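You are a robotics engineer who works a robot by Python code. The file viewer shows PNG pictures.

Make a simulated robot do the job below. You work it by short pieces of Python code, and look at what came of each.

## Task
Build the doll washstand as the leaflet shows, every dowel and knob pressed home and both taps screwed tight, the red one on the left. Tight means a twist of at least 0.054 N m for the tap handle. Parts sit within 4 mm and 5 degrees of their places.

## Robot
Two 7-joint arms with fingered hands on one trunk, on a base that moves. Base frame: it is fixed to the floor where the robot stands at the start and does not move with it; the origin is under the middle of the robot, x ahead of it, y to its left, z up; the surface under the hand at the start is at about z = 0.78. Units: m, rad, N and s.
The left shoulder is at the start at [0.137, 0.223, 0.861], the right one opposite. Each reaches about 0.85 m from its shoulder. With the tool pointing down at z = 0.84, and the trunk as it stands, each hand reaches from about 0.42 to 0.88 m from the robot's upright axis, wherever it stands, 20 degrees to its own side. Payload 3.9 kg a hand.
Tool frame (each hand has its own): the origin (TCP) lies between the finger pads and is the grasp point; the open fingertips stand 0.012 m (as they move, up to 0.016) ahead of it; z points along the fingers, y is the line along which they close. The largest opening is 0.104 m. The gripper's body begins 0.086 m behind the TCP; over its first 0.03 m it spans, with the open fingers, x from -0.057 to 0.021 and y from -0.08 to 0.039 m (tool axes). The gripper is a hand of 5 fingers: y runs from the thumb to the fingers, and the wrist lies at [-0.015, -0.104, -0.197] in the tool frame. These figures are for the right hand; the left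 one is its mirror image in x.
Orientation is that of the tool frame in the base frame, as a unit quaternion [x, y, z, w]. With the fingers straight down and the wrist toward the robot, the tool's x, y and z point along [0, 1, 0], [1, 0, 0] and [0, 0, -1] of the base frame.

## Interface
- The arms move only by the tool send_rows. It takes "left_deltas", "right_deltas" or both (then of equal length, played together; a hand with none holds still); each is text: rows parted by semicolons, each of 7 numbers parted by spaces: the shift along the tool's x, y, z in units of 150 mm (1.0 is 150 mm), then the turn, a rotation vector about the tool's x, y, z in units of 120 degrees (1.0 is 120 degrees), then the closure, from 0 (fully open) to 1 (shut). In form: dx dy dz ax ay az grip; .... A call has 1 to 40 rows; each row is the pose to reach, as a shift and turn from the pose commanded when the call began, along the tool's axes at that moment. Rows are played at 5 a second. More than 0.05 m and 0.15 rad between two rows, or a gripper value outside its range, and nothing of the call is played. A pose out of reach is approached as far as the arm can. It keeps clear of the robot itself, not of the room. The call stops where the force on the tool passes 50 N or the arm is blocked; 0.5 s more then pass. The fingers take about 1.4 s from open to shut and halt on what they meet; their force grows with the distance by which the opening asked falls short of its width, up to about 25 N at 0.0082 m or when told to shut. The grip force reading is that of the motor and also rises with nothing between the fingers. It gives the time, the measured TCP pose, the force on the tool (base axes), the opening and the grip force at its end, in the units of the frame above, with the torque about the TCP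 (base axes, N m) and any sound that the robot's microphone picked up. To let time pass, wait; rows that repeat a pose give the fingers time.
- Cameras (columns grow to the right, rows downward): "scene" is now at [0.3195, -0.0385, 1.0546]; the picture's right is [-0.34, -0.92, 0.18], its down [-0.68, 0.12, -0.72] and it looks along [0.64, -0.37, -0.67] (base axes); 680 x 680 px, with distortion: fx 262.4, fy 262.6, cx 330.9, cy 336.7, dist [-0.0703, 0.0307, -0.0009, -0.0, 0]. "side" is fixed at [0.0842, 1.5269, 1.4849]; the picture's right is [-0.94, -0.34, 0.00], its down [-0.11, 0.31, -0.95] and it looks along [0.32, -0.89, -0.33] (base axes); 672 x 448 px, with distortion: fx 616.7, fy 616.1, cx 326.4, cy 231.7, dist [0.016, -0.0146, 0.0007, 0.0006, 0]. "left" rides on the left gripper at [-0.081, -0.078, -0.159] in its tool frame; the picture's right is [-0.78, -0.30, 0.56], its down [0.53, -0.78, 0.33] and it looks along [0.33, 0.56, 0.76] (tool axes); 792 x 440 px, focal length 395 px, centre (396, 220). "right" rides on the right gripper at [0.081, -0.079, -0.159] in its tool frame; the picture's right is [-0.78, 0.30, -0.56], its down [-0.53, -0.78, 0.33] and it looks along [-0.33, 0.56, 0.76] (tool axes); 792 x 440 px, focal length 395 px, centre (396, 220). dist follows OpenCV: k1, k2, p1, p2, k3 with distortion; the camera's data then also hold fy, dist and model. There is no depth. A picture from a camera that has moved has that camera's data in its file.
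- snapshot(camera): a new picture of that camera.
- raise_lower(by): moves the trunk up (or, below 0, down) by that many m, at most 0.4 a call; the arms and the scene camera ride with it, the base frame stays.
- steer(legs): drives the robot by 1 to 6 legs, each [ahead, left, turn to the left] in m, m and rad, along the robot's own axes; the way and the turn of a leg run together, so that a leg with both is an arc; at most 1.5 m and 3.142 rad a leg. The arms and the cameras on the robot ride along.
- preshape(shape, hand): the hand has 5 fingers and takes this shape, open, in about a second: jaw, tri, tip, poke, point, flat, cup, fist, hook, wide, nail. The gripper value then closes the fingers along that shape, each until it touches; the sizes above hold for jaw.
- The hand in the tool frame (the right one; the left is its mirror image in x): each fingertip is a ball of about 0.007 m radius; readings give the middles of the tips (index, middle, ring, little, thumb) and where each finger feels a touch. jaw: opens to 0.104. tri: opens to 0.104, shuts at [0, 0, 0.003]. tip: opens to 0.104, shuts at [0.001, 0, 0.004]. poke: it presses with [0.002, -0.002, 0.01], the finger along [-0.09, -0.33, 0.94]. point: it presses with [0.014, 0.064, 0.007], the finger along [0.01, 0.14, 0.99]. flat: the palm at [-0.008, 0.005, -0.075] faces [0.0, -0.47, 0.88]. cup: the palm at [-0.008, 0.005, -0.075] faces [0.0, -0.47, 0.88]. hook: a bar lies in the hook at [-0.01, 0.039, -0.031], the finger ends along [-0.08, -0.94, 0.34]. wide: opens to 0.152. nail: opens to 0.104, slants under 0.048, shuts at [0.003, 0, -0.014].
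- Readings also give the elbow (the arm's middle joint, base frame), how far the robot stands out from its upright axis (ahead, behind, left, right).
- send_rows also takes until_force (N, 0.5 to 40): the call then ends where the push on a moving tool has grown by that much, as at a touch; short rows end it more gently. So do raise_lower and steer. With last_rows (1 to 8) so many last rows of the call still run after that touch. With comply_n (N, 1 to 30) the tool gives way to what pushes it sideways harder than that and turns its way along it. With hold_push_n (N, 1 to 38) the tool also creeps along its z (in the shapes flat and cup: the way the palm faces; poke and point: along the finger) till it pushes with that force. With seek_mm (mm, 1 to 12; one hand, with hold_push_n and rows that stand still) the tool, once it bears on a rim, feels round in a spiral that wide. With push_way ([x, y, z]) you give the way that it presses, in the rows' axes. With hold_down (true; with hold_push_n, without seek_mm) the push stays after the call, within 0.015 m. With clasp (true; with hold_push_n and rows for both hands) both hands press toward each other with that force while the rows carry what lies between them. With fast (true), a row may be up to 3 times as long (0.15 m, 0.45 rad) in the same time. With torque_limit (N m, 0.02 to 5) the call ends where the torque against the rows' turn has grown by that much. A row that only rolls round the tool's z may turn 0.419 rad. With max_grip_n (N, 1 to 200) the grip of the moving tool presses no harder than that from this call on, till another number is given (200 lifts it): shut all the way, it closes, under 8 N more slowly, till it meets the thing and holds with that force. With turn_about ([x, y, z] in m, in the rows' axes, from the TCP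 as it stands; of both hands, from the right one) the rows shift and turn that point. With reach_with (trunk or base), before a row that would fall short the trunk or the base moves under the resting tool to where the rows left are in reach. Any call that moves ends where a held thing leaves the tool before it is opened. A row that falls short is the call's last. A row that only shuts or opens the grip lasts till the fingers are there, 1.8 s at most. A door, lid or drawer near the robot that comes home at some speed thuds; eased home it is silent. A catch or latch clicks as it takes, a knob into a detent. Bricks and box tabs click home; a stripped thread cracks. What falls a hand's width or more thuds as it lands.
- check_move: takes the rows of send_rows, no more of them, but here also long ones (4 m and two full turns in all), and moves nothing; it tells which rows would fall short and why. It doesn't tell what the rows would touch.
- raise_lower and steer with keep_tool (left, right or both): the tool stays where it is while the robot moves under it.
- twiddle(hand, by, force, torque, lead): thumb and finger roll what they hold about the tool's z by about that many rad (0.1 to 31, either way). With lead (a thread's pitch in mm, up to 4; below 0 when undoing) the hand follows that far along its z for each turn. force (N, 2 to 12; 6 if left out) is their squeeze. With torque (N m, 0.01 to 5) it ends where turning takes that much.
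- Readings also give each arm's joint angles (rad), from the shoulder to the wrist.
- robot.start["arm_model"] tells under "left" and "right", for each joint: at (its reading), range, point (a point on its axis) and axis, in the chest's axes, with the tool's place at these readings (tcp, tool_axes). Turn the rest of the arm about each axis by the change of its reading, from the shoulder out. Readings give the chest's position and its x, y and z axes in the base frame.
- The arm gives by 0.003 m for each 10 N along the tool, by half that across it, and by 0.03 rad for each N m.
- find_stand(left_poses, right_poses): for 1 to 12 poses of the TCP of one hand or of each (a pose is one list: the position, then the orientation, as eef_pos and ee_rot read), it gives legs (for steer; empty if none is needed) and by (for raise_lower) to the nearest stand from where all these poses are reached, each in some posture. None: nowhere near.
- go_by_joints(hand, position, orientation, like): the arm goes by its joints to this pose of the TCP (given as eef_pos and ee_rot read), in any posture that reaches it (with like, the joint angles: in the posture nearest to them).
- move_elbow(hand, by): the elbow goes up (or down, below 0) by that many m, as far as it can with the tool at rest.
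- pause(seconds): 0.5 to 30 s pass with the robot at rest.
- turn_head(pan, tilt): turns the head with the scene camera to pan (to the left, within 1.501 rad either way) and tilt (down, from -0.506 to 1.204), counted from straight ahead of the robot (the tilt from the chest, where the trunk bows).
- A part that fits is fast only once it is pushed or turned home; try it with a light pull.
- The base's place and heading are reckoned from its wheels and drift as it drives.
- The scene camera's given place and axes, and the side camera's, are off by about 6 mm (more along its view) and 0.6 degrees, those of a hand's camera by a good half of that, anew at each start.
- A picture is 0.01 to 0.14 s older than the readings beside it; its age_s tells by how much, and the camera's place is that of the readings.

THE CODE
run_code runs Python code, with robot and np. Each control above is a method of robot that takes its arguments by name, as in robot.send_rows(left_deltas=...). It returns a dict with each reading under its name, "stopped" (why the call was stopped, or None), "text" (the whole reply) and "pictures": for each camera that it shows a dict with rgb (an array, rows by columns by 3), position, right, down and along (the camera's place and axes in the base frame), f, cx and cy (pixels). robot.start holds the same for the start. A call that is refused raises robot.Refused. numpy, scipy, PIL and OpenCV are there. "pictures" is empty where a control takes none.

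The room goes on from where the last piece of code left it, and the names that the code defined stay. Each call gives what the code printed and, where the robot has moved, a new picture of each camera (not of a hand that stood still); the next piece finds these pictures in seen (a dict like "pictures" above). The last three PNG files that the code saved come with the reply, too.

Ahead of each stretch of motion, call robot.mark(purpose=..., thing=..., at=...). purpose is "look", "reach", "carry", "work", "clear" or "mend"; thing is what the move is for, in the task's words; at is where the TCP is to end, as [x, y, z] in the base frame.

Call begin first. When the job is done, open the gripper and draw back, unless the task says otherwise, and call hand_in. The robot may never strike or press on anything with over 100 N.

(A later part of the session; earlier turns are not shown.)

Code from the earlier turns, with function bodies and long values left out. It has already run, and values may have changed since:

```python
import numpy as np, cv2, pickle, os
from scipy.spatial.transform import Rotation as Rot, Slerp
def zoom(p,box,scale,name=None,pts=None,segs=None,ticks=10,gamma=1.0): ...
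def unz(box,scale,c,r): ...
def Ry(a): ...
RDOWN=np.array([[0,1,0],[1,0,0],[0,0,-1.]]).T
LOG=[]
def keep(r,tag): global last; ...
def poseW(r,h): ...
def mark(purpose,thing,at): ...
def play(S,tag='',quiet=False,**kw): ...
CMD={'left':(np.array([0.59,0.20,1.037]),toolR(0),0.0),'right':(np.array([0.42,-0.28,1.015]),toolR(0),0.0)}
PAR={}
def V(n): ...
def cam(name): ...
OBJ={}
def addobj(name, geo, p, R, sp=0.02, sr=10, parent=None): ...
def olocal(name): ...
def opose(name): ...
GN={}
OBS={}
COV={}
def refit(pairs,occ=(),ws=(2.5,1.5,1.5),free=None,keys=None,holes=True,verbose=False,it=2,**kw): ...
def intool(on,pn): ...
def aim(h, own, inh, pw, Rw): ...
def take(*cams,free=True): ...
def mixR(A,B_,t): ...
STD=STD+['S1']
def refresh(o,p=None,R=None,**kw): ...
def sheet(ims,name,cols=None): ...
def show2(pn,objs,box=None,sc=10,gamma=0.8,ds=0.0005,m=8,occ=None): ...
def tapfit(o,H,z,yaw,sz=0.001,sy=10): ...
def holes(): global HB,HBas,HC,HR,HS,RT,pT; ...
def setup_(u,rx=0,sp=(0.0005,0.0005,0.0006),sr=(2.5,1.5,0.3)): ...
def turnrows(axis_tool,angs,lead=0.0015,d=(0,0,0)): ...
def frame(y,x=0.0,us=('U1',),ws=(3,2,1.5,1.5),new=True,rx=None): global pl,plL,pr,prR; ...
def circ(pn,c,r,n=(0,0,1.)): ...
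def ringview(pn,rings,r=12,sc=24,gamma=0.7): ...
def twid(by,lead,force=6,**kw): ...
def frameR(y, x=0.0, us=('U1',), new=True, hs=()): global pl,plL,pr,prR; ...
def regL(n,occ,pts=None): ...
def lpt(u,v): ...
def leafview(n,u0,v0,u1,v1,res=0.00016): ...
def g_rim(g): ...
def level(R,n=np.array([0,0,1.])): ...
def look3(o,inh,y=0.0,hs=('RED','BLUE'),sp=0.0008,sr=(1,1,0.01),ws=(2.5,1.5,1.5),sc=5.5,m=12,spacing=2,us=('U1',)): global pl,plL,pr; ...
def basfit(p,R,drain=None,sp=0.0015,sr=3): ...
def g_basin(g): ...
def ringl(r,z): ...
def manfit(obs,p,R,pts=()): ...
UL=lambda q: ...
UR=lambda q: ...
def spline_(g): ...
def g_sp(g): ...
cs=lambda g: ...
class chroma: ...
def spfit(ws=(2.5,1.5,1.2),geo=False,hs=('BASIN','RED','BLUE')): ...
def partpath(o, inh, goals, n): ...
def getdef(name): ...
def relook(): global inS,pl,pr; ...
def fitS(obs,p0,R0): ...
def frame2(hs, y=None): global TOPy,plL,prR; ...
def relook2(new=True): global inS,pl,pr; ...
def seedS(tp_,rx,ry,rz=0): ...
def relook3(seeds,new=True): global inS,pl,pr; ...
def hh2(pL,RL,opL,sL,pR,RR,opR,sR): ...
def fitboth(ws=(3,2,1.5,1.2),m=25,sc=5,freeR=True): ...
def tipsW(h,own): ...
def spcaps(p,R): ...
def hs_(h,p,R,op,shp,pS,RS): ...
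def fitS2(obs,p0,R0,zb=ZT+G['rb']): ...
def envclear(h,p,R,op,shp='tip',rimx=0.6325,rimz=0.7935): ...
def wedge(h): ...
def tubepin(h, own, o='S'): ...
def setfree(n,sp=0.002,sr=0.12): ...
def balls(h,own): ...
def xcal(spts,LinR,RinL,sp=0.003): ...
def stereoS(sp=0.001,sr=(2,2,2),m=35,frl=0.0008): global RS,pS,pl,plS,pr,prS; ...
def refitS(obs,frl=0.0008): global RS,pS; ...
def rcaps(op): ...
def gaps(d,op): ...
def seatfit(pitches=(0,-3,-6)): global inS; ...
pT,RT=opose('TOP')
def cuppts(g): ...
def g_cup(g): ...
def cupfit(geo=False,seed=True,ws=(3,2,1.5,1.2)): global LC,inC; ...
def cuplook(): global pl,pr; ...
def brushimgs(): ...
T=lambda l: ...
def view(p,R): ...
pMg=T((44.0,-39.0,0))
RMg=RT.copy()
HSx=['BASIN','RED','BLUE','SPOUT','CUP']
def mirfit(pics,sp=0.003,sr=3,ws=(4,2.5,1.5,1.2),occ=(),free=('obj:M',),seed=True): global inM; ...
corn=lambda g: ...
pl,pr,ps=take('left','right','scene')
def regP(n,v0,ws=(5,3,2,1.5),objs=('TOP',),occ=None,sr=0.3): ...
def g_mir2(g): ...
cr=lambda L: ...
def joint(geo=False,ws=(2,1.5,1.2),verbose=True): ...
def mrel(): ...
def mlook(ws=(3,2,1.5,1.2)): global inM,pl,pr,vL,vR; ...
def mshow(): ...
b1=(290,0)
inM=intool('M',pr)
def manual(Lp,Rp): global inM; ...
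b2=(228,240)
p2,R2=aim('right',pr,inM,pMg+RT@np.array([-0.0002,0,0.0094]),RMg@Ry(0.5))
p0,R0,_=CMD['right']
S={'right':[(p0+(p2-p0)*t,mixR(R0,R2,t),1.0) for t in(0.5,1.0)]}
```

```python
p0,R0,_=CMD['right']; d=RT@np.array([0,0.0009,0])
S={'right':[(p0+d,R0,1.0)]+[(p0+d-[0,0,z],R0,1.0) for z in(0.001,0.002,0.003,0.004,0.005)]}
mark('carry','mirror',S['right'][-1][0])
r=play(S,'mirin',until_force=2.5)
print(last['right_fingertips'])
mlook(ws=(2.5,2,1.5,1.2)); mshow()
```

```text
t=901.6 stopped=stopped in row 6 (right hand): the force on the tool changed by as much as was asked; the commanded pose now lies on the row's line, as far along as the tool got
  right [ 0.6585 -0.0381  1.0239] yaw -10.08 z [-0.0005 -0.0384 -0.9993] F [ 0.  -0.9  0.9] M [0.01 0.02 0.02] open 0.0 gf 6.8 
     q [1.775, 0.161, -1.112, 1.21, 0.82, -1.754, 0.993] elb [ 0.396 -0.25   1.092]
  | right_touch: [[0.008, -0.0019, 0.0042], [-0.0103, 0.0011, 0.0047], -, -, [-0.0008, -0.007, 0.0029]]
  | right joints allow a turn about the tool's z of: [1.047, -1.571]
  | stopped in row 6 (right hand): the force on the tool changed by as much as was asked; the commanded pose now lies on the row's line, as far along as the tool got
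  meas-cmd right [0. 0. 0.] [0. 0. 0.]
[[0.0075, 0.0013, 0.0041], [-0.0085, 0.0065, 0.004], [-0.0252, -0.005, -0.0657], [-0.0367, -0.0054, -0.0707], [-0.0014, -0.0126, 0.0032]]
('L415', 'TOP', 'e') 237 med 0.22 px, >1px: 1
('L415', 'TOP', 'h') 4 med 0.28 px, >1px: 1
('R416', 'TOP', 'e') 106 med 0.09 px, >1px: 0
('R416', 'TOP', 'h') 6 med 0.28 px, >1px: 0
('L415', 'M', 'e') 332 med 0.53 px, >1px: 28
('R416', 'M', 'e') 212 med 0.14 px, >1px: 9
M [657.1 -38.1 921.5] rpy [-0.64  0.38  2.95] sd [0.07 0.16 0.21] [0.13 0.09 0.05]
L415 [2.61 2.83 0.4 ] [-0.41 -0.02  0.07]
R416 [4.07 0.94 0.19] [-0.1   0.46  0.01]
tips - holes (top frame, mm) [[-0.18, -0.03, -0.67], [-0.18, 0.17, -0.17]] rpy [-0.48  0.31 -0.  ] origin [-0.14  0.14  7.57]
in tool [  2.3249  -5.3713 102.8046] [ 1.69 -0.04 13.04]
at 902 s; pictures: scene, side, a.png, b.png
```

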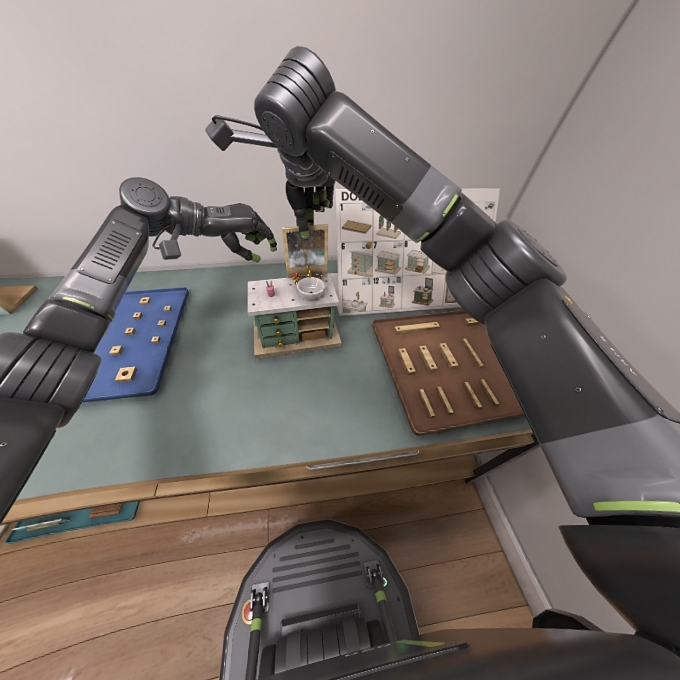

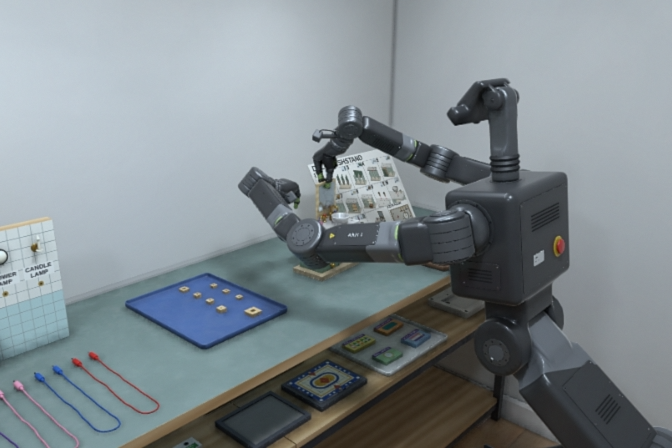

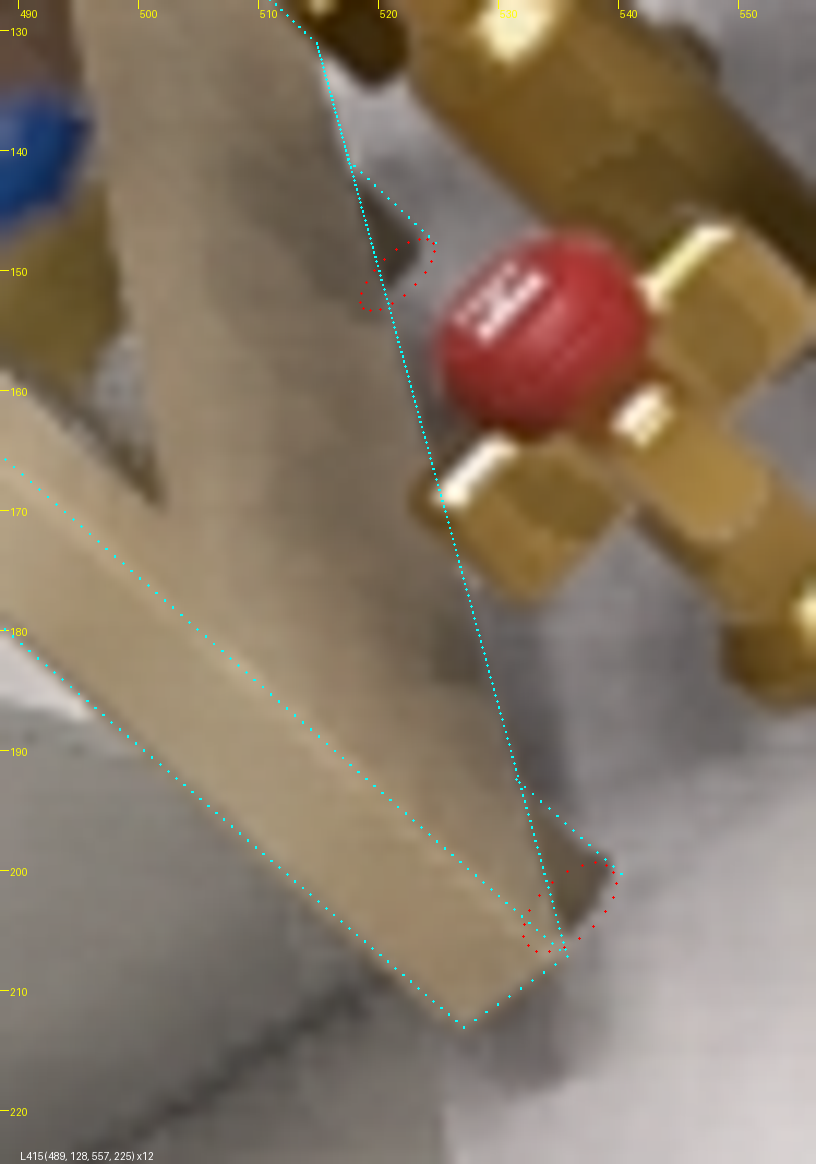

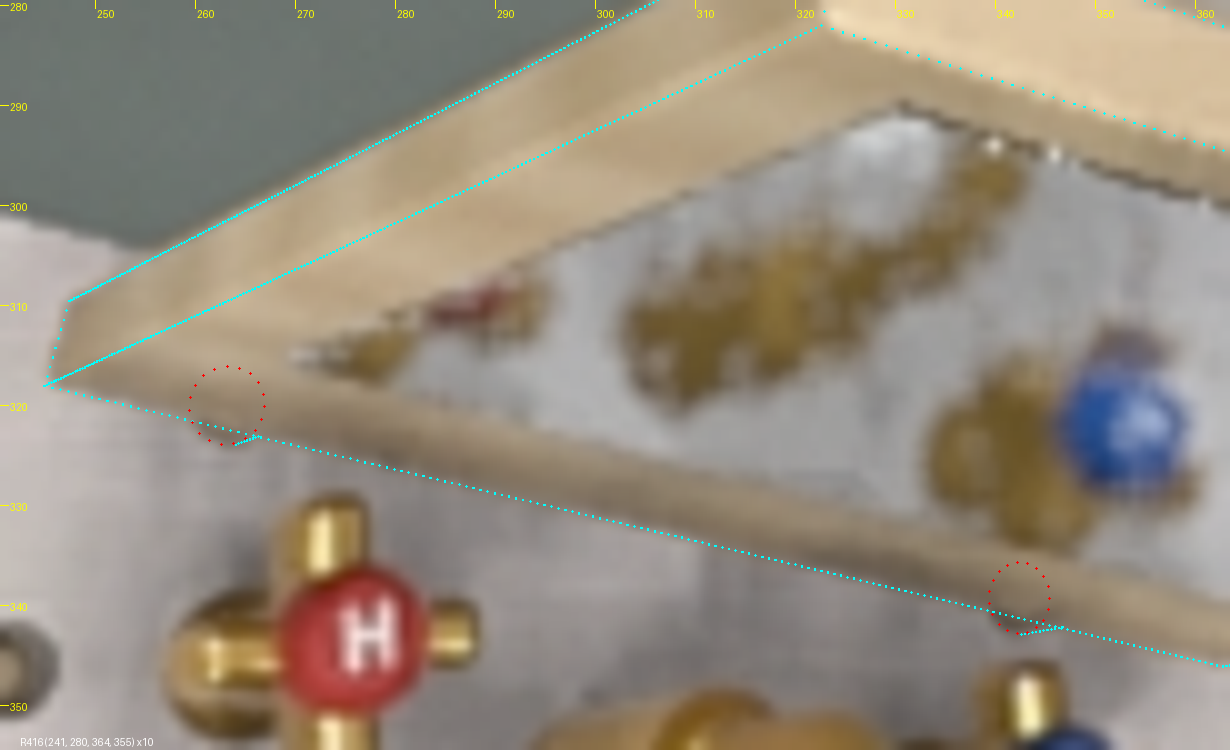

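```python
p0,R0,_=CMD['right']
mark('work','mirror',p0-[0,0,0.0075])
S={'right':[(p0-[0,0,z],R0,1.0) for z in np.arange(0.0015,0.0136,0.0015)]}
r=play(S,'mirpress',until_force=11)
print(r['text'][-400:] if 'sound' in r['text'] else 'no sound')
print(last['right_fingertips'])
mlook(ws=(4,2.5,2,1.5,1.2)); mshow()
```

```text
t=903.6 stopped=None
  right [ 0.6584 -0.0387  1.0159] yaw -10.07 z [ 0.0023 -0.0381 -0.9993] F [-0.4 -0.1  8.9] M [0.02 0.04 0.02] open 0.0 gf 6.4 
     q [1.756, 0.168, -1.115, 1.227, 0.81, -1.745, 1.004] elb [ 0.393 -0.255  1.089]
  | right_touch: [[0.0074, -0.0021, 0.0034], [-0.0099, 0.0022, 0.0036], -, -, [0.0011, -0.0068, 0.0036]]
  | right joints allow a turn about the tool's z of: [1.047, -1.745]
  | heard: snap
  meas-cmd right [-0.1 -0.6  5.5] [ 0.02 -0.16  0.  ]
no sound
[[0.0075, 0.0013, 0.0041], [-0.0085, 0.0065, 0.004], [-0.0252, -0.005, -0.0657], [-0.0367, -0.0054, -0.0707], [-0.0014, -0.0126, 0.0032]]
('L417', 'TOP', 'e') 238 med 0.23 px, >1px: 3
('L417', 'TOP', 'h') 4 med 0.27 px, >1px: 0
('R418', 'TOP', 'e') 111 med 0.07 px, >1px: 0
('R418', 'TOP', 'h') 6 med 0.26 px, >1px: 0
('L417', 'M', 'e') 317 med 0.47 px, >1px: 27
('R418', 'M', 'e') 220 med 0.20 px, >1px: 16
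M [657.1 -38.3 914.7] rpy [-0.31  0.31  2.81] sd [0.06 0.13 0.15] [0.12 0.09 0.05]
L417 [2.91 2.14 0.57] [-0.37 -0.06  0.04]
R418 [3.5  1.25 0.98] [ 0.02  0.37 -0.03]
tips - holes (top frame, mm) [[-0.09, -0.17, -7.25], [-0.25, 0.03, -7.1]] rpy [-0.14  0.23 -0.15] origin [-0.14 -0.05  0.83]
in tool [  2.2613  -5.4206 102.0196] [ 1.83  0.2  12.93]
at 904 s; pictures: scene, right, side, a.png, b.png
```

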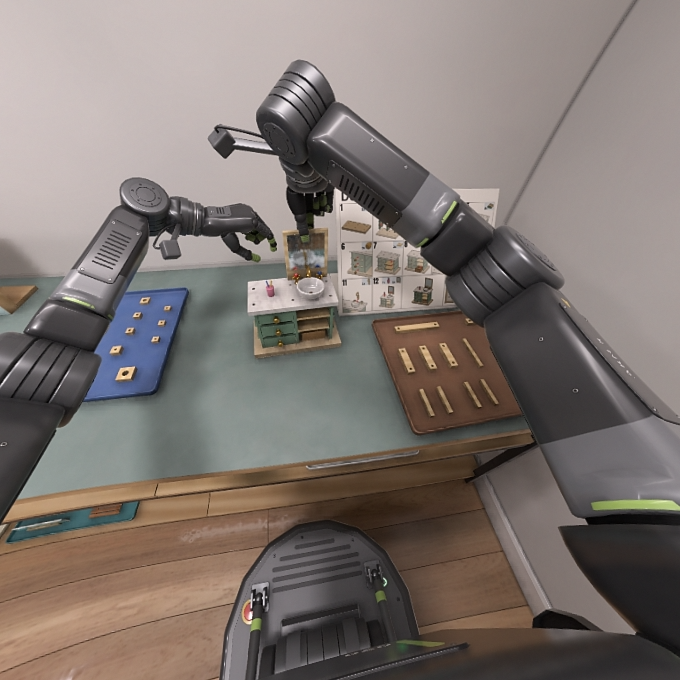

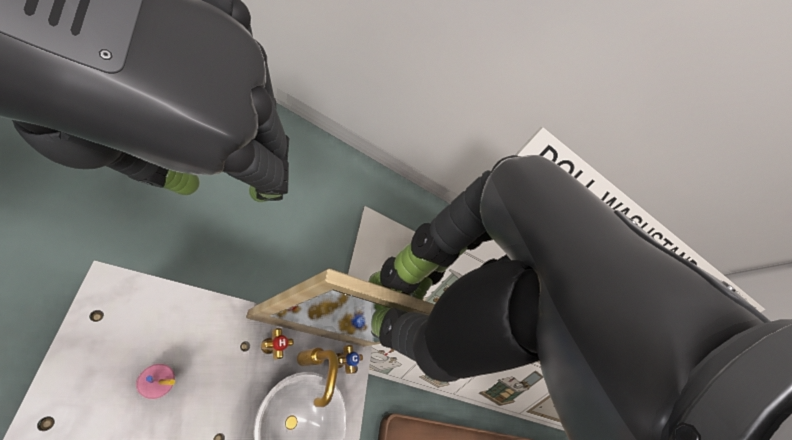

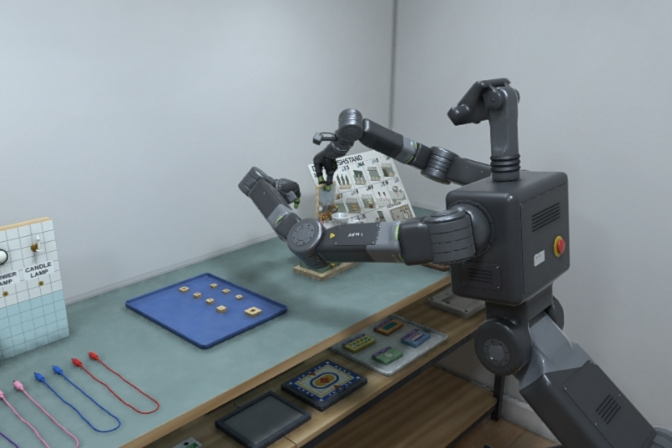

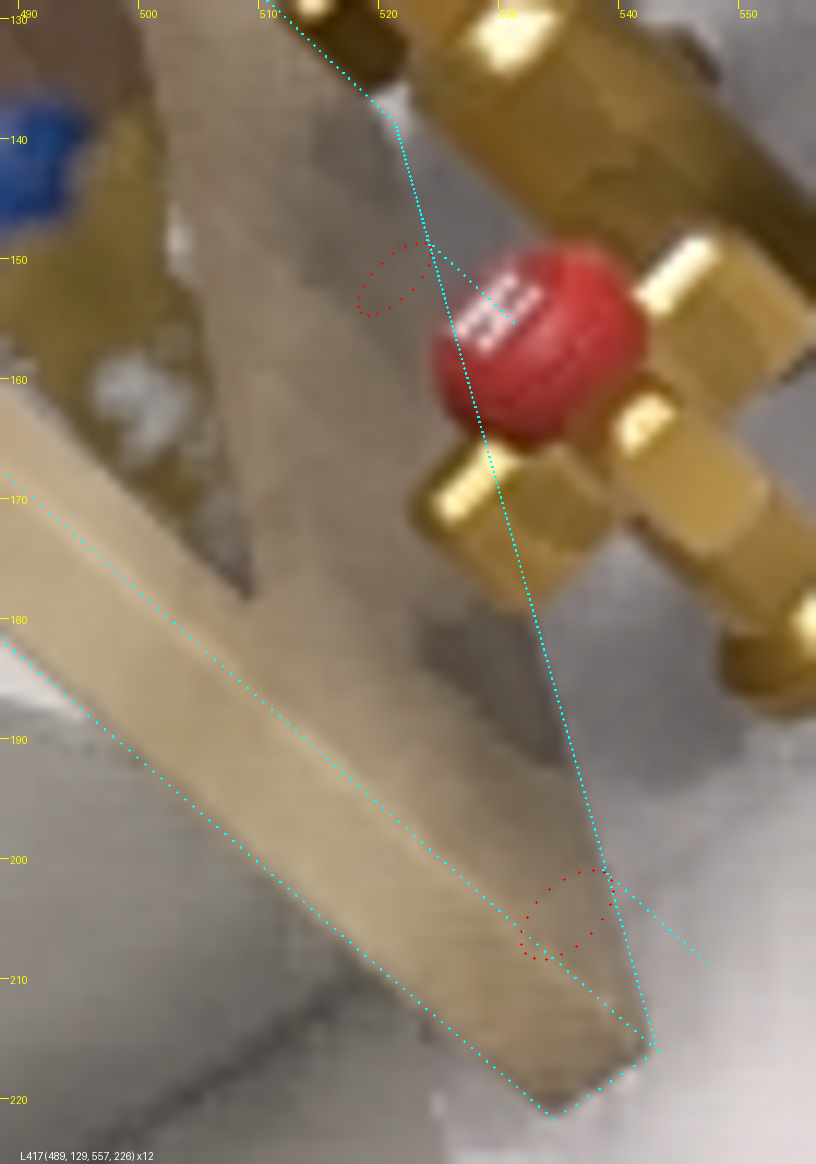

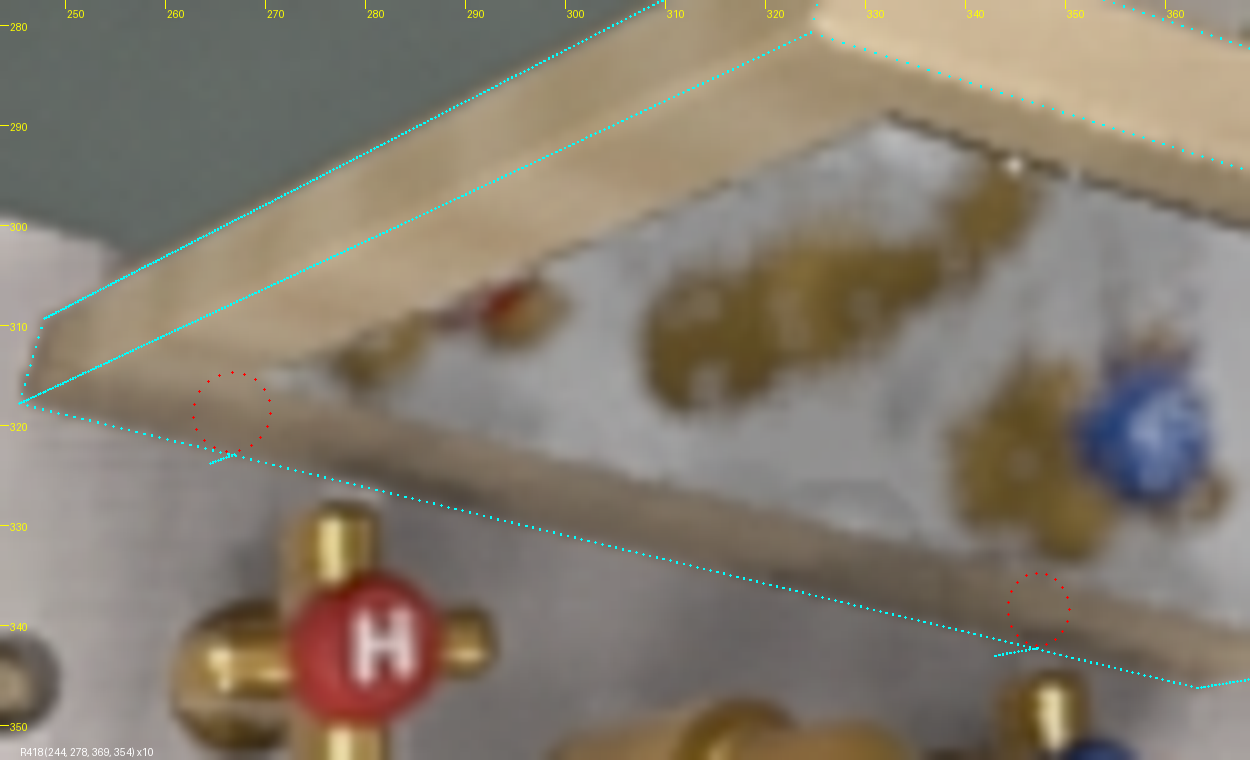

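```python
for e in LOG:
    h=[l for l in e['text'].split('\n') if 'heard' in l]
    if h: print('%.0f'%e['clock'],e.get('tag'),h,np.round(e['right_contact_force'][2],1),np.round(e['left_contact_force'][2],1))
```

```text
54 u1_press ['heard: snap'] 9.1 0.3
74 u2_press ['heard: snap'] 3.3 0.0
92 u3_press ['heard: snap'] 2.5 0.7
113 bk_press ['heard: snap'] 2.5 0.4
133 top_carry ['heard: thud'] -0.9 0.3
296 k1 leave ['heard: snap'] -1.7 0.9
324 k2 poke ['heard: snap'] 0.1 -0.1
343 k3 in ['heard: snap'] -1.1 -0.8
815 L out ['heard: thud'] 0.1 0.5
850 sp press2 ['heard: snap'] 0.9 11.4
904 mirpress ['heard: snap'] 8.9 0.8
at 904 s; pictures: none, as the robot has not moved
```

```python
p0,R0,_=CMD['right']; pm0=poseW(last,'right')[0].copy()
mark('work','mirror',pm0)
r=play({'right':[(p0-[0,0,z],R0,1.0) for z in(0.0015,0.003,0.003,0.003)]},'mirpress2')
mlook(ws=(2,1.5,1.2))
```

```text
t=904.4 stopped=None
  right [ 0.6594 -0.0389  1.0133] yaw -10.08 z [ 0.0008 -0.0369 -0.9993] F [-0.2 -0.1  8.5] M [-0.03  0.03 -0.02] open 0.0 gf 6.7 
     q [1.751, 0.169, -1.115, 1.23, 0.808, -1.742, 1.005] elb [ 0.396 -0.254  1.084]
  | left_mean force: [0.25, 0.52, -0.02]
  | right_mean force: [-0.27, -0.31, 9.05]
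  | right_touch: [[0.0076, -0.0025, 0.0041], [-0.0089, 0.0014, 0.0041], -, -, [0.0008, -0.0069, 0.003]]
  | right joints allow a turn about the tool's z of: [1.047, -1.745]
  meas-cmd right [ 1.  -0.8  5.9] [ 0.09 -0.07  0.  ]
('L419', 'TOP', 'e') 239 med 0.21 px, >1px: 1
('L419', 'TOP', 'h') 4 med 0.18 px, >1px: 1
('R420', 'TOP', 'e') 110 med 0.12 px, >1px: 1
('R420', 'TOP', 'h') 6 med 0.35 px, >1px: 0
('L419', 'M', 'e') 267 med 0.52 px, >1px: 26
('R420', 'M', 'e') 167 med 0.22 px, >1px: 8
M [657.5 -39.3 911.3] rpy [-1.11  0.01  2.73] sd [0.08 0.17 0.3 ] [0.16 0.1  0.05]
L419 [2.81 2.52 0.69] [-0.43 -0.13  0.05]
R420 [3.93 1.31 0.71] [ 0.13  0.69 -0.11]
tips - holes (top frame, mm) [[0.38, -1.27, -11.1], [0.15, -1.06, -10.11]] rpy [-0.95 -0.06 -0.22] origin [ 0.26 -1.03 -2.61]
in tool [  1.3043  -4.6777 101.6767] [ 0.93 -0.57 12.89]
at 904 s; pictures: scene, right, side
```

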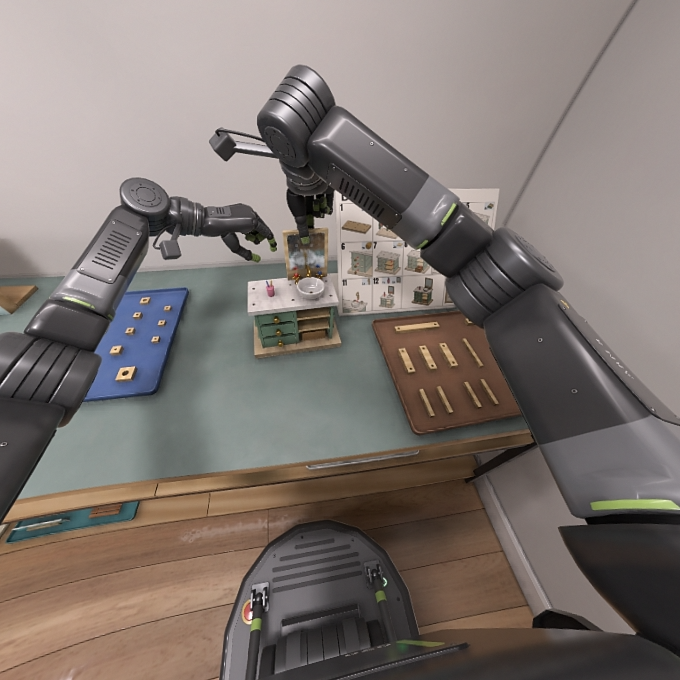

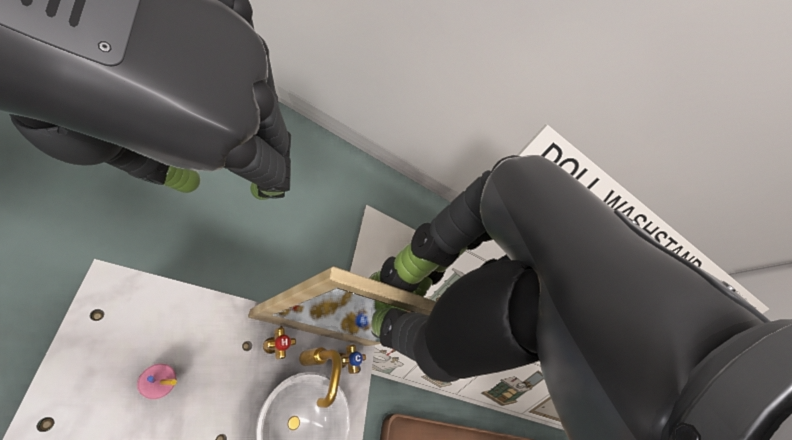

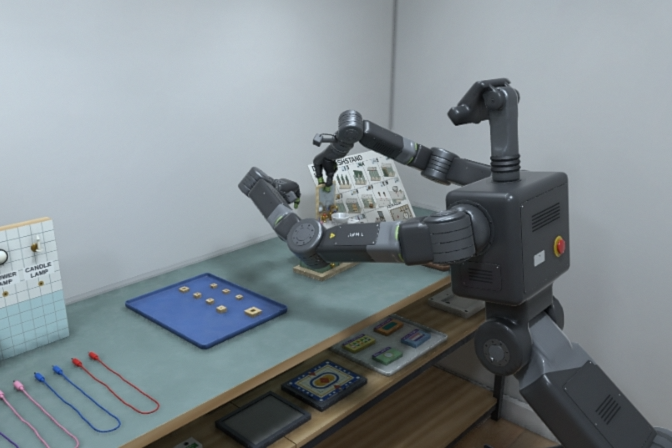

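```python
for e in LOG:
    if 150<e['clock']<228: print('%.0f'%e['clock'],e.get('tag'),np.round(e['right_contact_force'],1),np.round(e['left_contact_force'],1),np.round(e['right_eef_pos'][2],4),np.round(e['left_eef_pos'][2],4),str(e['stopped'])[:30])
```

```text
152 top2_carry [-0.3  0.1 -4.6] [0.1 0.6 0.6] 0.9195 0.891 None
154 top2_in [ 0.  -0.3 -2.8] [ 0.  -0.6 -0.6] 0.908 0.891 None
156 top2_press [-2.1  0.5  1.7] [0.4 0.4 0. ] 0.9057 0.8912 stopped in row 8 (right hand):
157 top2_open [1.2 0.7 1.1] [ 0.1 -0.1  0. ] 0.9048 0.8911 None
162 look_floor [-0.2  0.3 -0.3] [-0.5 -0.5 -0.5] 0.8733 0.8917 None
163 shape [ 0.1  0.4 -0.4] [-0.1 -0.1 -0.4] 0.8733 0.8918 None
164 shape [ 0.3 -0.5  0. ] [ 0.1  0.2 -0.2] 0.8733 0.8918 None
169 d2_hover [-0.7 -0.2  0.8] [ 0.3 -0.1  0.1] 0.8796 0.8416 None
171 d2_down [ 0.2 -0.3 -0.2] [-0.5  0.2  0.3] 0.8791 0.8017 None
172 d2_grip [ 0.7 -0.2 -0.4] [0.1 0.1 0.3] 0.8791 0.8022 None
177 d2_carry [-0.4 -0.6  0.8] [-0.8 -0.7 -0.3] 0.8794 0.8156 None
180 d2_in [-0.2  0.3 -0.8] [-0.6  0.  -0.5] 0.8794 0.8137 None
182 d2_open [ 0.1 -0.5  0.4] [ 0.1 -0.7  0.2] 0.8794 0.8138 None
184 d2_back [ 0.1 -0.4  1.1] [-0.1 -1.   0. ] 0.8795 0.8134 None
186 d2_push [-0.6 -0.1  0.4] [-0.7  0.2  0.2] 0.8794 0.8138 stopped in row 10 (left hand):
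192 d3_hover [ 0.1  0.3 -0.4] [0.6 0.4 0.1] 0.8803 0.8349 None
193 d3_down [ 0.3 -0.6 -0.2] [ 0.6 -0.6  0.4] 0.8801 0.8064 None
195 d3_grip [-0.2 -0.4  0. ] [-0.3 -0.4 -0.2] 0.8803 0.805 None
200 d3_carry [-0.7  0.8  0.1] [ 0.1 -0.2  0.4] 0.8803 0.8062 None
202 d3_set [ 0.2 -0.1  0.5] [-0.3  0.1  0.7] 0.8801 0.8022 stopped in row 3 (left hand): 
204 d3_open [0.1 0.3 0.7] [-0.3  0.8  0.4] 0.8802 0.8022 None
207 d3_hover2 [ 0.  -0.5 -1.2] [-0.1  0.5 -0.5] 0.8793 0.8216 None
208 d3b_down [-0.3  0.8  0.9] [0.1 0.3 0.3] 0.8793 0.797 None
210 d3b_grip [-0.3 -0.5 -0.4] [-0.4  0.  -0.1] 0.8792 0.7969 None
213 d3_carry2 [ 0.1 -0.3  0.6] [ 0.  -0.6 -0.6] 0.8793 0.8538 None
216 d3_in [ 0.7 -0.4 -0.6] [-0.4  0.2  1. ] 0.8793 0.8515 None
218 d3_open [ 0.8 -1.4  0.2] [0.4 0.7 0.3] 0.8792 0.8513 None
219 d3_back [0.  0.  0.3] [0.2 0.7 0.7] 0.8793 0.8455 None
222 d3_push [0.4 0.5 0.2] [-0.5  0.3  0.1] 0.8792 0.8444 stopped in row 9 (left hand): 
226 d1_hover [-0.1  0.2  0.3] [ 1.1  0.5 -0.5] 0.8794 0.8309 None
at 904 s; pictures: none, as the robot has not moved
```

```python
def mrefit(p=None,R=None):
    global inM
    refresh('M',pMg+[0,0,0.0007] if p is None else p,RMg if R is None else R,sp=0.003,sr=3)
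    joint(ws=(2,1.5,1.2),verbose=False); mrel(); inM=intool('M',pr); print('in tool',inM[0]*1000,np.round(np.degrees(Rot.from_matrix(RDOWN@inM[1]).as_rotvec()),2))
for n,v in((pl,V('pic:L417')),(pr,V('pic:R418'))): PAR['pic:'+n]['v'][:]=v
mrefit()
sheet([zoom(cam(n),(505,180,560,232),11,gamma=0.7) for n in('L417',pl)],'a.png',cols=2)
for e in LOG:
    if e.get('tag')=='top2_press': print(e['text'][:900])
print(GN[OBJ['U1']['geo']],V('geo:'+OBJ['U1']['geo'])*1000,GN[OBJ['TOP']['geo']],V('geo:'+OBJ['TOP']['geo'])*1000); print(olocal('U1')[0],olocal('TOP')[0])
```

```text
M [657.1 -38.  914.9] rpy [-0.32  0.09  3.05] sd [0.06 0.13 0.15] [0.11 0.09 0.05]
L419 [2.95 2.38 0.4 ] [-0.43 -0.   -0.  ]
R420 [2.91 1.9  0.94] [-0.11 -0.03 -0.01]
tips - holes (top frame, mm) [[-0.13, 0.11, -7.02], [-0.03, 0.31, -6.86]] rpy [-0.15  0.02  0.09] origin [-0.08  0.23  1.06]
in tool [ 2.157  -5.4796 98.1545] [ 1.92  0.32 13.12]
clock: 156.1
left_eef_pos: [0.7426, 0.11, 0.8912]
left_ee_rot: [0.947, 0.216, 0.054, 0.23]
left_contact_force: [0.4, 0.4, 0.0]
left_moment: [-0.01, 0.0, 0.03]
left_opening: 0.0454
left_grasp_force: 0.1
left_shape: wide
left_fingertips: [[-0.0056, 0.0296, 0.004], [0.0109, 0.0308, 0.0032], [0.0273, 0.0306, -0.0002], [0.0426, 0.0323, -0.012], [-0.0003, -0.0312, 0.0035]]
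left_joint angles: [1.037, 1.016, -0.78, 1.758, 1.518, -0.702, -0.283]
left_elbow: [0.4829, 0.5074, 0.9535]
right_eef_pos: [0.6822, -0.1051, 0.9057]
right_ee_rot: [0.807, 0.59, -0.01, 0.006]
right_contact_force: [-2.1, 0.5, 1.7]
right_moment: [0.0, -0.08, 0.07]
right_opening: 0.0968
right_grasp_force: 24.6
right_shape: wide
right_fingertips: [[0.0052, 0.0525, 0.0036], [-0.0109, 0.0515, 0.0042], [-0.0271, 0.0542, 0.0009], [-0.0435, 0.0473, -0.0137], [0.0003, -0.0549, 0.0029]]
right_touch: [[0.0052, 0.0488, -0.0018], [-0.0115,
['w', 't', 'h', 'r', 'z1', 'z2', 'rt', 'rl', 'a', 'dl', 'rd'] [ 80.       6.     109.616    4.0134  37.6784  75.5036   2.961   38.6799  25.      10.       2.2409] ['df', 'db', 'w', 't', 'cx', 'cy', 'bx', 'by', 'tx', 'ty', 'sx', 'mx', 'my'] [ 46.2175  52.2922 180.354    9.6121  -1.9811  41.9807 -13.1929 -39.0293  27.9636  24.9578  24.8052  44.0385  30.1032]
[ 0.0002 -0.0779  0.0003] [-0.0004  0.0007  0.1203]
at 904 s; pictures: a.png
```

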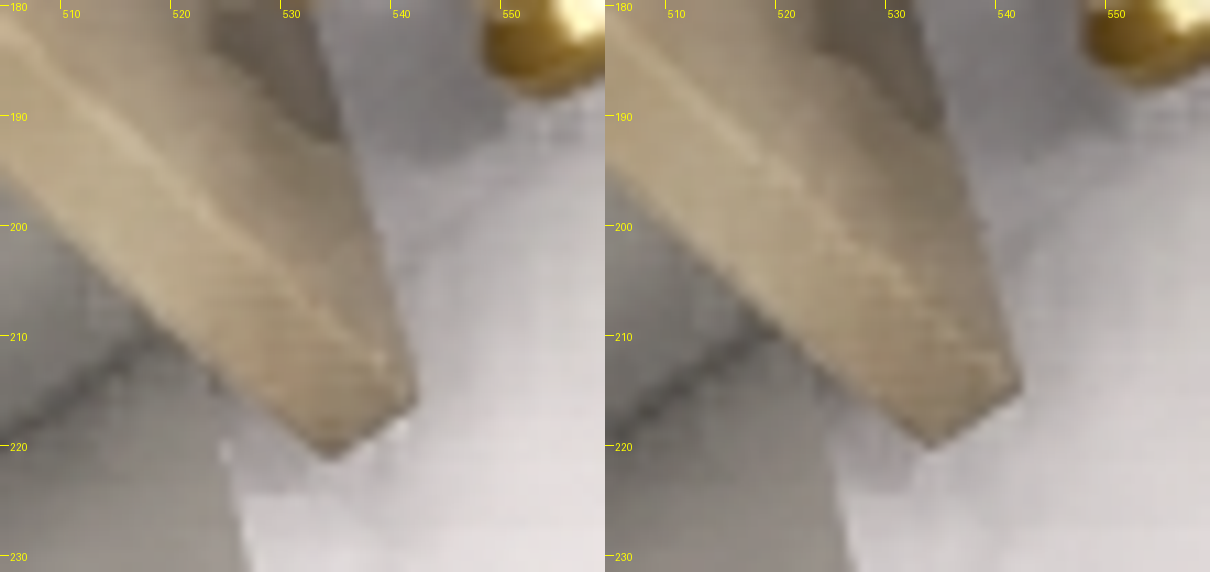

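```python
p0,R0,_=CMD['right']
r=play({'right':[(p0-[0,0,z],R0,1.0) for z in(0.001,0.002,0.0035,0.005,0.005)]},'mirpress3',max_grip_n=14)
print(last['right_fingertips'])
def mlook2():
    global pl,pr
    vL=V('pic:'+pl).copy(); vR=V('pic:'+pr).copy()
    pl,pr=take('left','right')
    for n,v in((pl,vL),(pr,vR)):
        P_=PAR['pic:'+n]; P_['v'][:]=v; P_['m'][:3]=v[:3]; P_['m'][3:]=v[3:]*0.5; P_['s'][:]=[0.002]*3+[np.radians(0.25)]*3
    refresh('M',sp=0.003,sr=3)
    refit([(pl,'TOP'),(pr,'TOP')],occ=HSx+['M'],ws=(4,2.5,1.5),free=['pic:'+pl,'pic:'+pr])
    refit([(pl,'M'),(pr,'M')],occ=HSx,ws=(3,),free=['obj:M'],spacing=2)
    mrefit(*opose('M'))
mlook2()
sheet([zoom(cam(n),(505,180,560,232),11,gamma=0.7) for n in('L417',pl)],'a.png',cols=2)
show2(pl,['M'],box=(320,20,570,240),sc=4.5).save('b.png')
```

```text
t=905.5 stopped=None
  right [ 0.6583 -0.038   1.0111] yaw -10.07 z [ 0.0049 -0.035  -0.9994] F [-0.5  0.9 14.7] M [0.02 0.07 0.04] open 0.0 gf 13.9 
     q [1.745, 0.169, -1.115, 1.232, 0.803, -1.737, 1.005] elb [ 0.398 -0.256  1.083]
  | right_touch: [[0.0073, -0.0022, 0.0034], [-0.0107, 0.0014, 0.0037], -, -, [-0.0002, -0.0065, 0.0039]]
  | right joints allow a turn about the tool's z of: [1.047, -1.745]
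  meas-cmd right [-0.1  0.1  8.7] [ 0.19 -0.31  0.01]
[[0.0075, 0.0013, 0.0041], [-0.0087, 0.0056, 0.0038], [-0.0252, -0.004, -0.0651], [-0.0367, -0.0054, -0.0707], [-0.0009, -0.0107, 0.0028]]
M [657.1 -38.3 914.9] rpy [-0.37  0.3   2.9 ] sd [0.06 0.13 0.15] [0.11 0.09 0.05]
L421 [2.66 2.45 0.67] [-0.44 -0.15  0.07]
R422 [2.69 1.32 0.87] [-0.12  0.2  -0.01]
tips - holes (top frame, mm) [[-0.11, -0.15, -7.12], [-0.17, 0.05, -6.91]] rpy [-0.2   0.23 -0.06] origin [-0.11 -0.02  0.98]
in tool [ 1.5395 -5.5295 97.2501] [ 1.73  0.52 12.93]
at 906 s; pictures: scene, side, a.png, b.png
```

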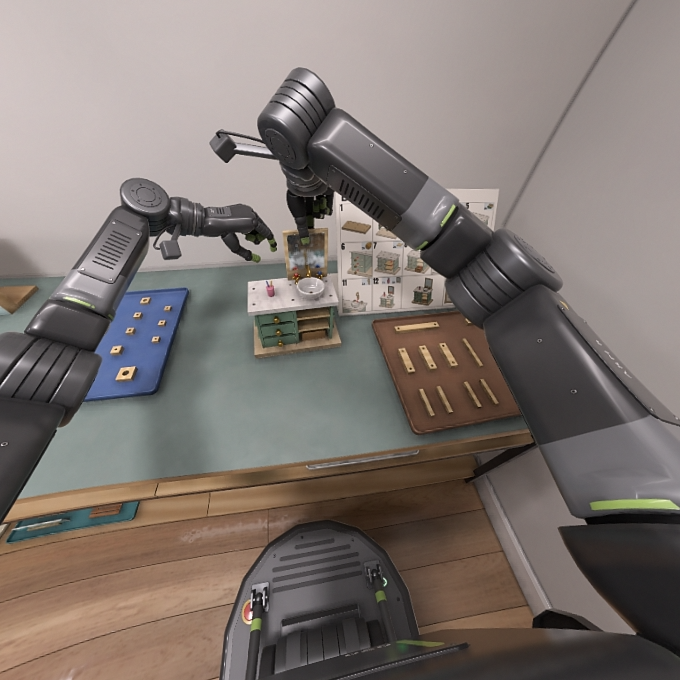

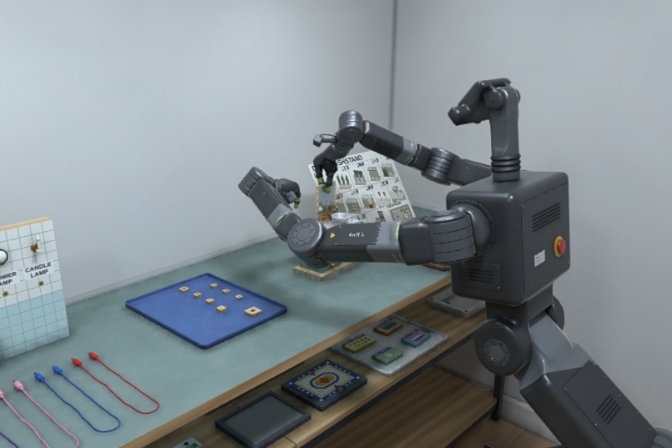

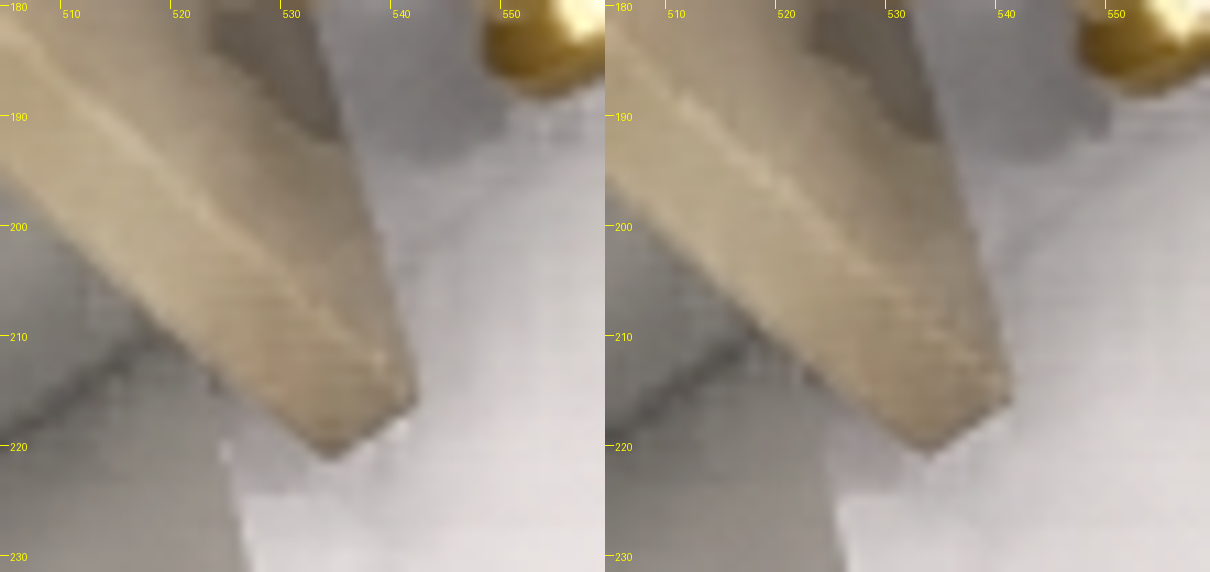

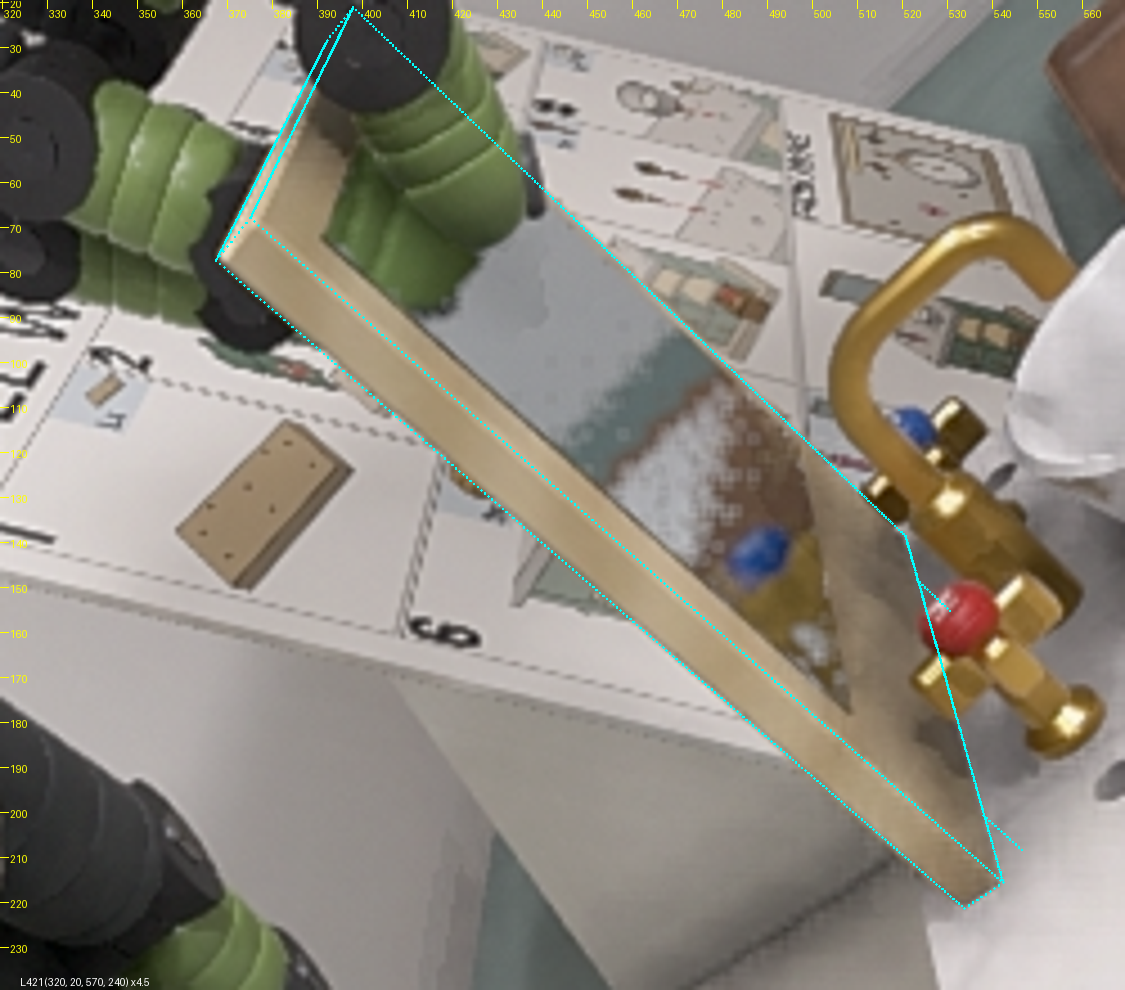

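```python
p0,R0,_=CMD['right']
mark('work','mirror',p0+[0,0,0.0115])
r=play({'right':[(p0+[0,0,z],R0,1.0) for z in(0.003,0.006,0.009,0.0115,0.0115,0.0115)]},'mirpull')
mlook2()
sheet([zoom(cam(n),(505,180,560,232),11,gamma=0.7) for n in('L417',pl)],'a.png',cols=2)
```

```text
t=906.8 stopped=None
  right [ 0.6596 -0.0381  1.0126] yaw -10.08 z [-0.002  -0.0371 -0.9993] F [ 1.  -0.3 -4.7] M [ 0.02 -0.    0.03] open 0.0 gf 14.1 
     q [1.752, 0.168, -1.114, 1.229, 0.808, -1.749, 1.0] elb [ 0.393 -0.256  1.083]
  | left_mean force: [0.19, -0.01, 0.21]
  | right_mean force: [-0.09, -0.1, -2.4]
  | right_touch: [[0.0072, -0.0023, 0.0042], [-0.01, 0.0015, 0.0041], -, -, [0.0, -0.0059, 0.0032]]
  | right joints allow a turn about the tool's z of: [1.047, -1.745]
  meas-cmd right [ 1.2  0.  -1.3] [ 0.07  0.09 -0.  ]
M [657.1 -38.2 914.9] rpy [-0.3   0.87  3.  ] sd [0.06 0.13 0.15] [0.11 0.09 0.05]
L423 [2.88 2.51 0.6 ] [-0.43 -0.01  0.11]
R424 [3.12 1.06 0.33] [-0.15  0.33  0.11]
tips - holes (top frame, mm) [[-0.21, -0.05, -7.07], [-0.16, 0.15, -6.92]] rpy [-0.14  0.79  0.05] origin [-0.07  0.07  1.  ]
in tool [ 2.1664 -5.5185 98.3297] [ 1.97  0.56 13.02]
at 907 s; pictures: scene, side, a.png
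```

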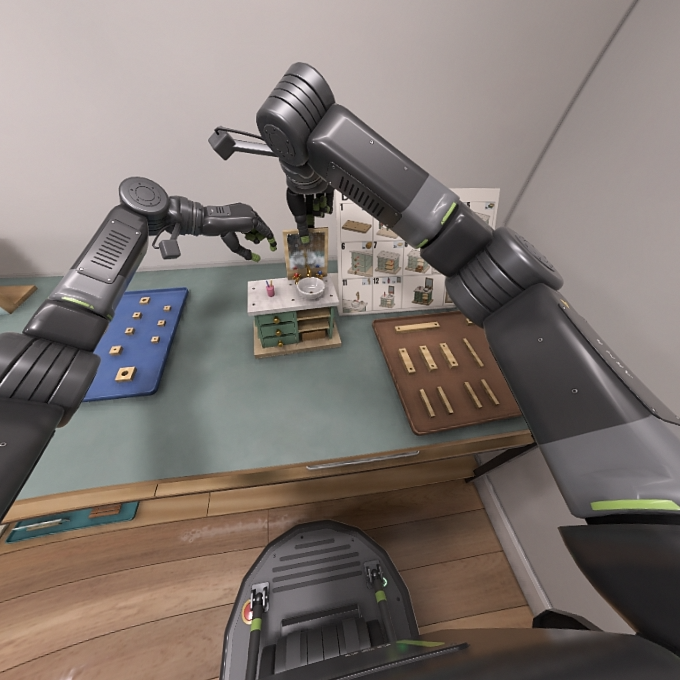

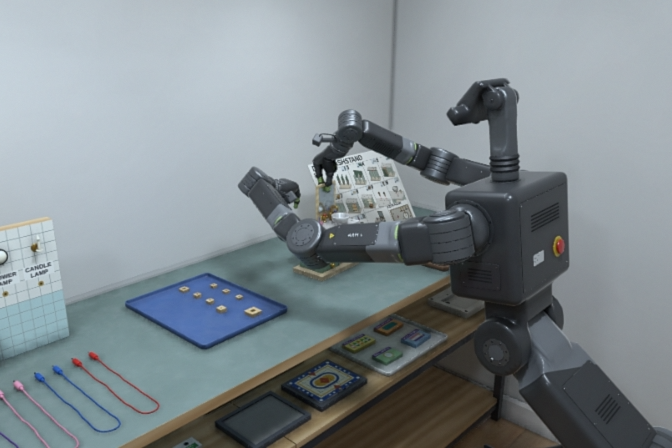

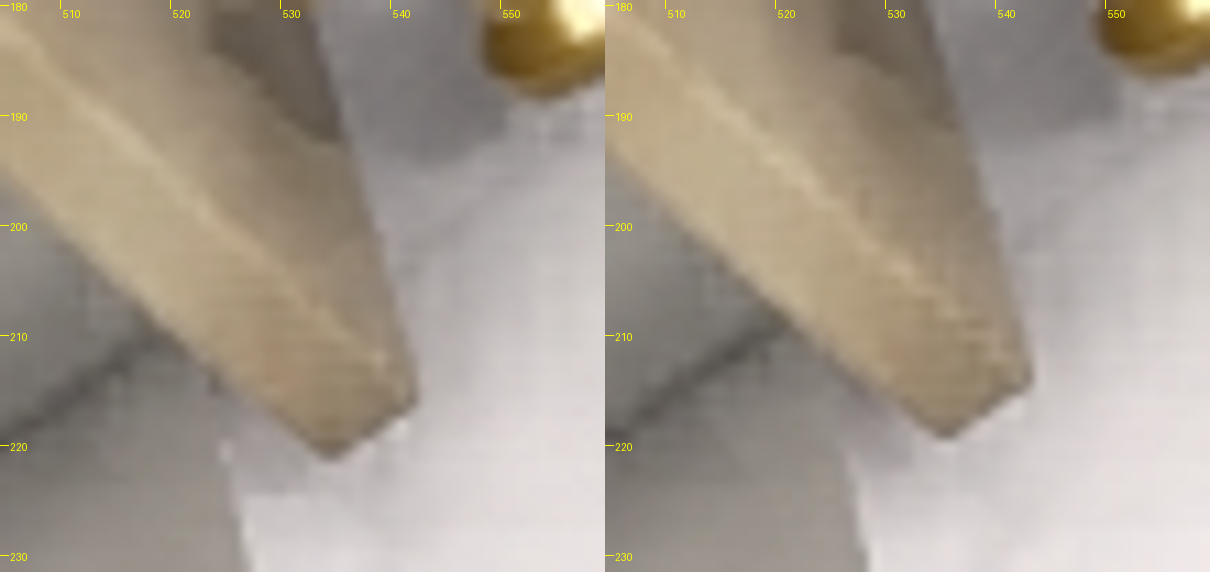

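```python
ps=take('scene')
def framechk(n,box=None):
    P_=PAR['pic:'+n]; P_['s'][:]=[0.003]*3+[np.radians(0.15)]*3
    lp,lR=olocal('TOP')
    addobj('TOPx',OBJ['TOP']['geo'],lp,lR,sp=np.array([0.0003,0.003,0.0001]),sr=np.array([0.05,0.05,0.2]),parent=OBJ['TOP']['parent'])
    oc=[o for o in STD if o!='TOP']+HSx+['TOPx']
    refit([(n,'board'),(n,'TOPx')],occ=oc,ws=(2.5,1.5,1.2,1.0),free=['pic:'+n,'obj:TOPx'],holes=False,spacing=1.0,verbose=True)
    print(n,'TOP local',np.round(olocal('TOPx')[0]*1000,2),np.round(COV['obj:TOPx'][:3]*1000,2),'pic',np.round(V('pic:'+n)[:3]*1000,1))
    im=show2(n,['board','TOPx'],box=box or (238,262,352,366),sc=6)
    for k in [k for k in OBS if k[1]=='TOPx']: OBS.pop(k)
    return im
sheet([framechk('C398'),framechk(ps)],'a.png',cols=2)
```

```text
('C398', 'board', 'e') 220 med 0.11 px, >1px: 6
('C398', 'TOPx', 'e') 308 med 0.10 px, >1px: 1
C398 TOP local [ -0.04   0.19 120.32] [0.23 0.33 0.1 ] pic [0.5 1.3 1.1]
('C425', 'board', 'e') 231 med 0.11 px, >1px: 1
('C425', 'TOPx', 'e') 295 med 0.10 px, >1px: 0
C425 TOP local [ -0.17  -0.19 120.32] [0.23 0.34 0.1 ] pic [0.7 1.2 1.1]
at 907 s; pictures: a.png
```

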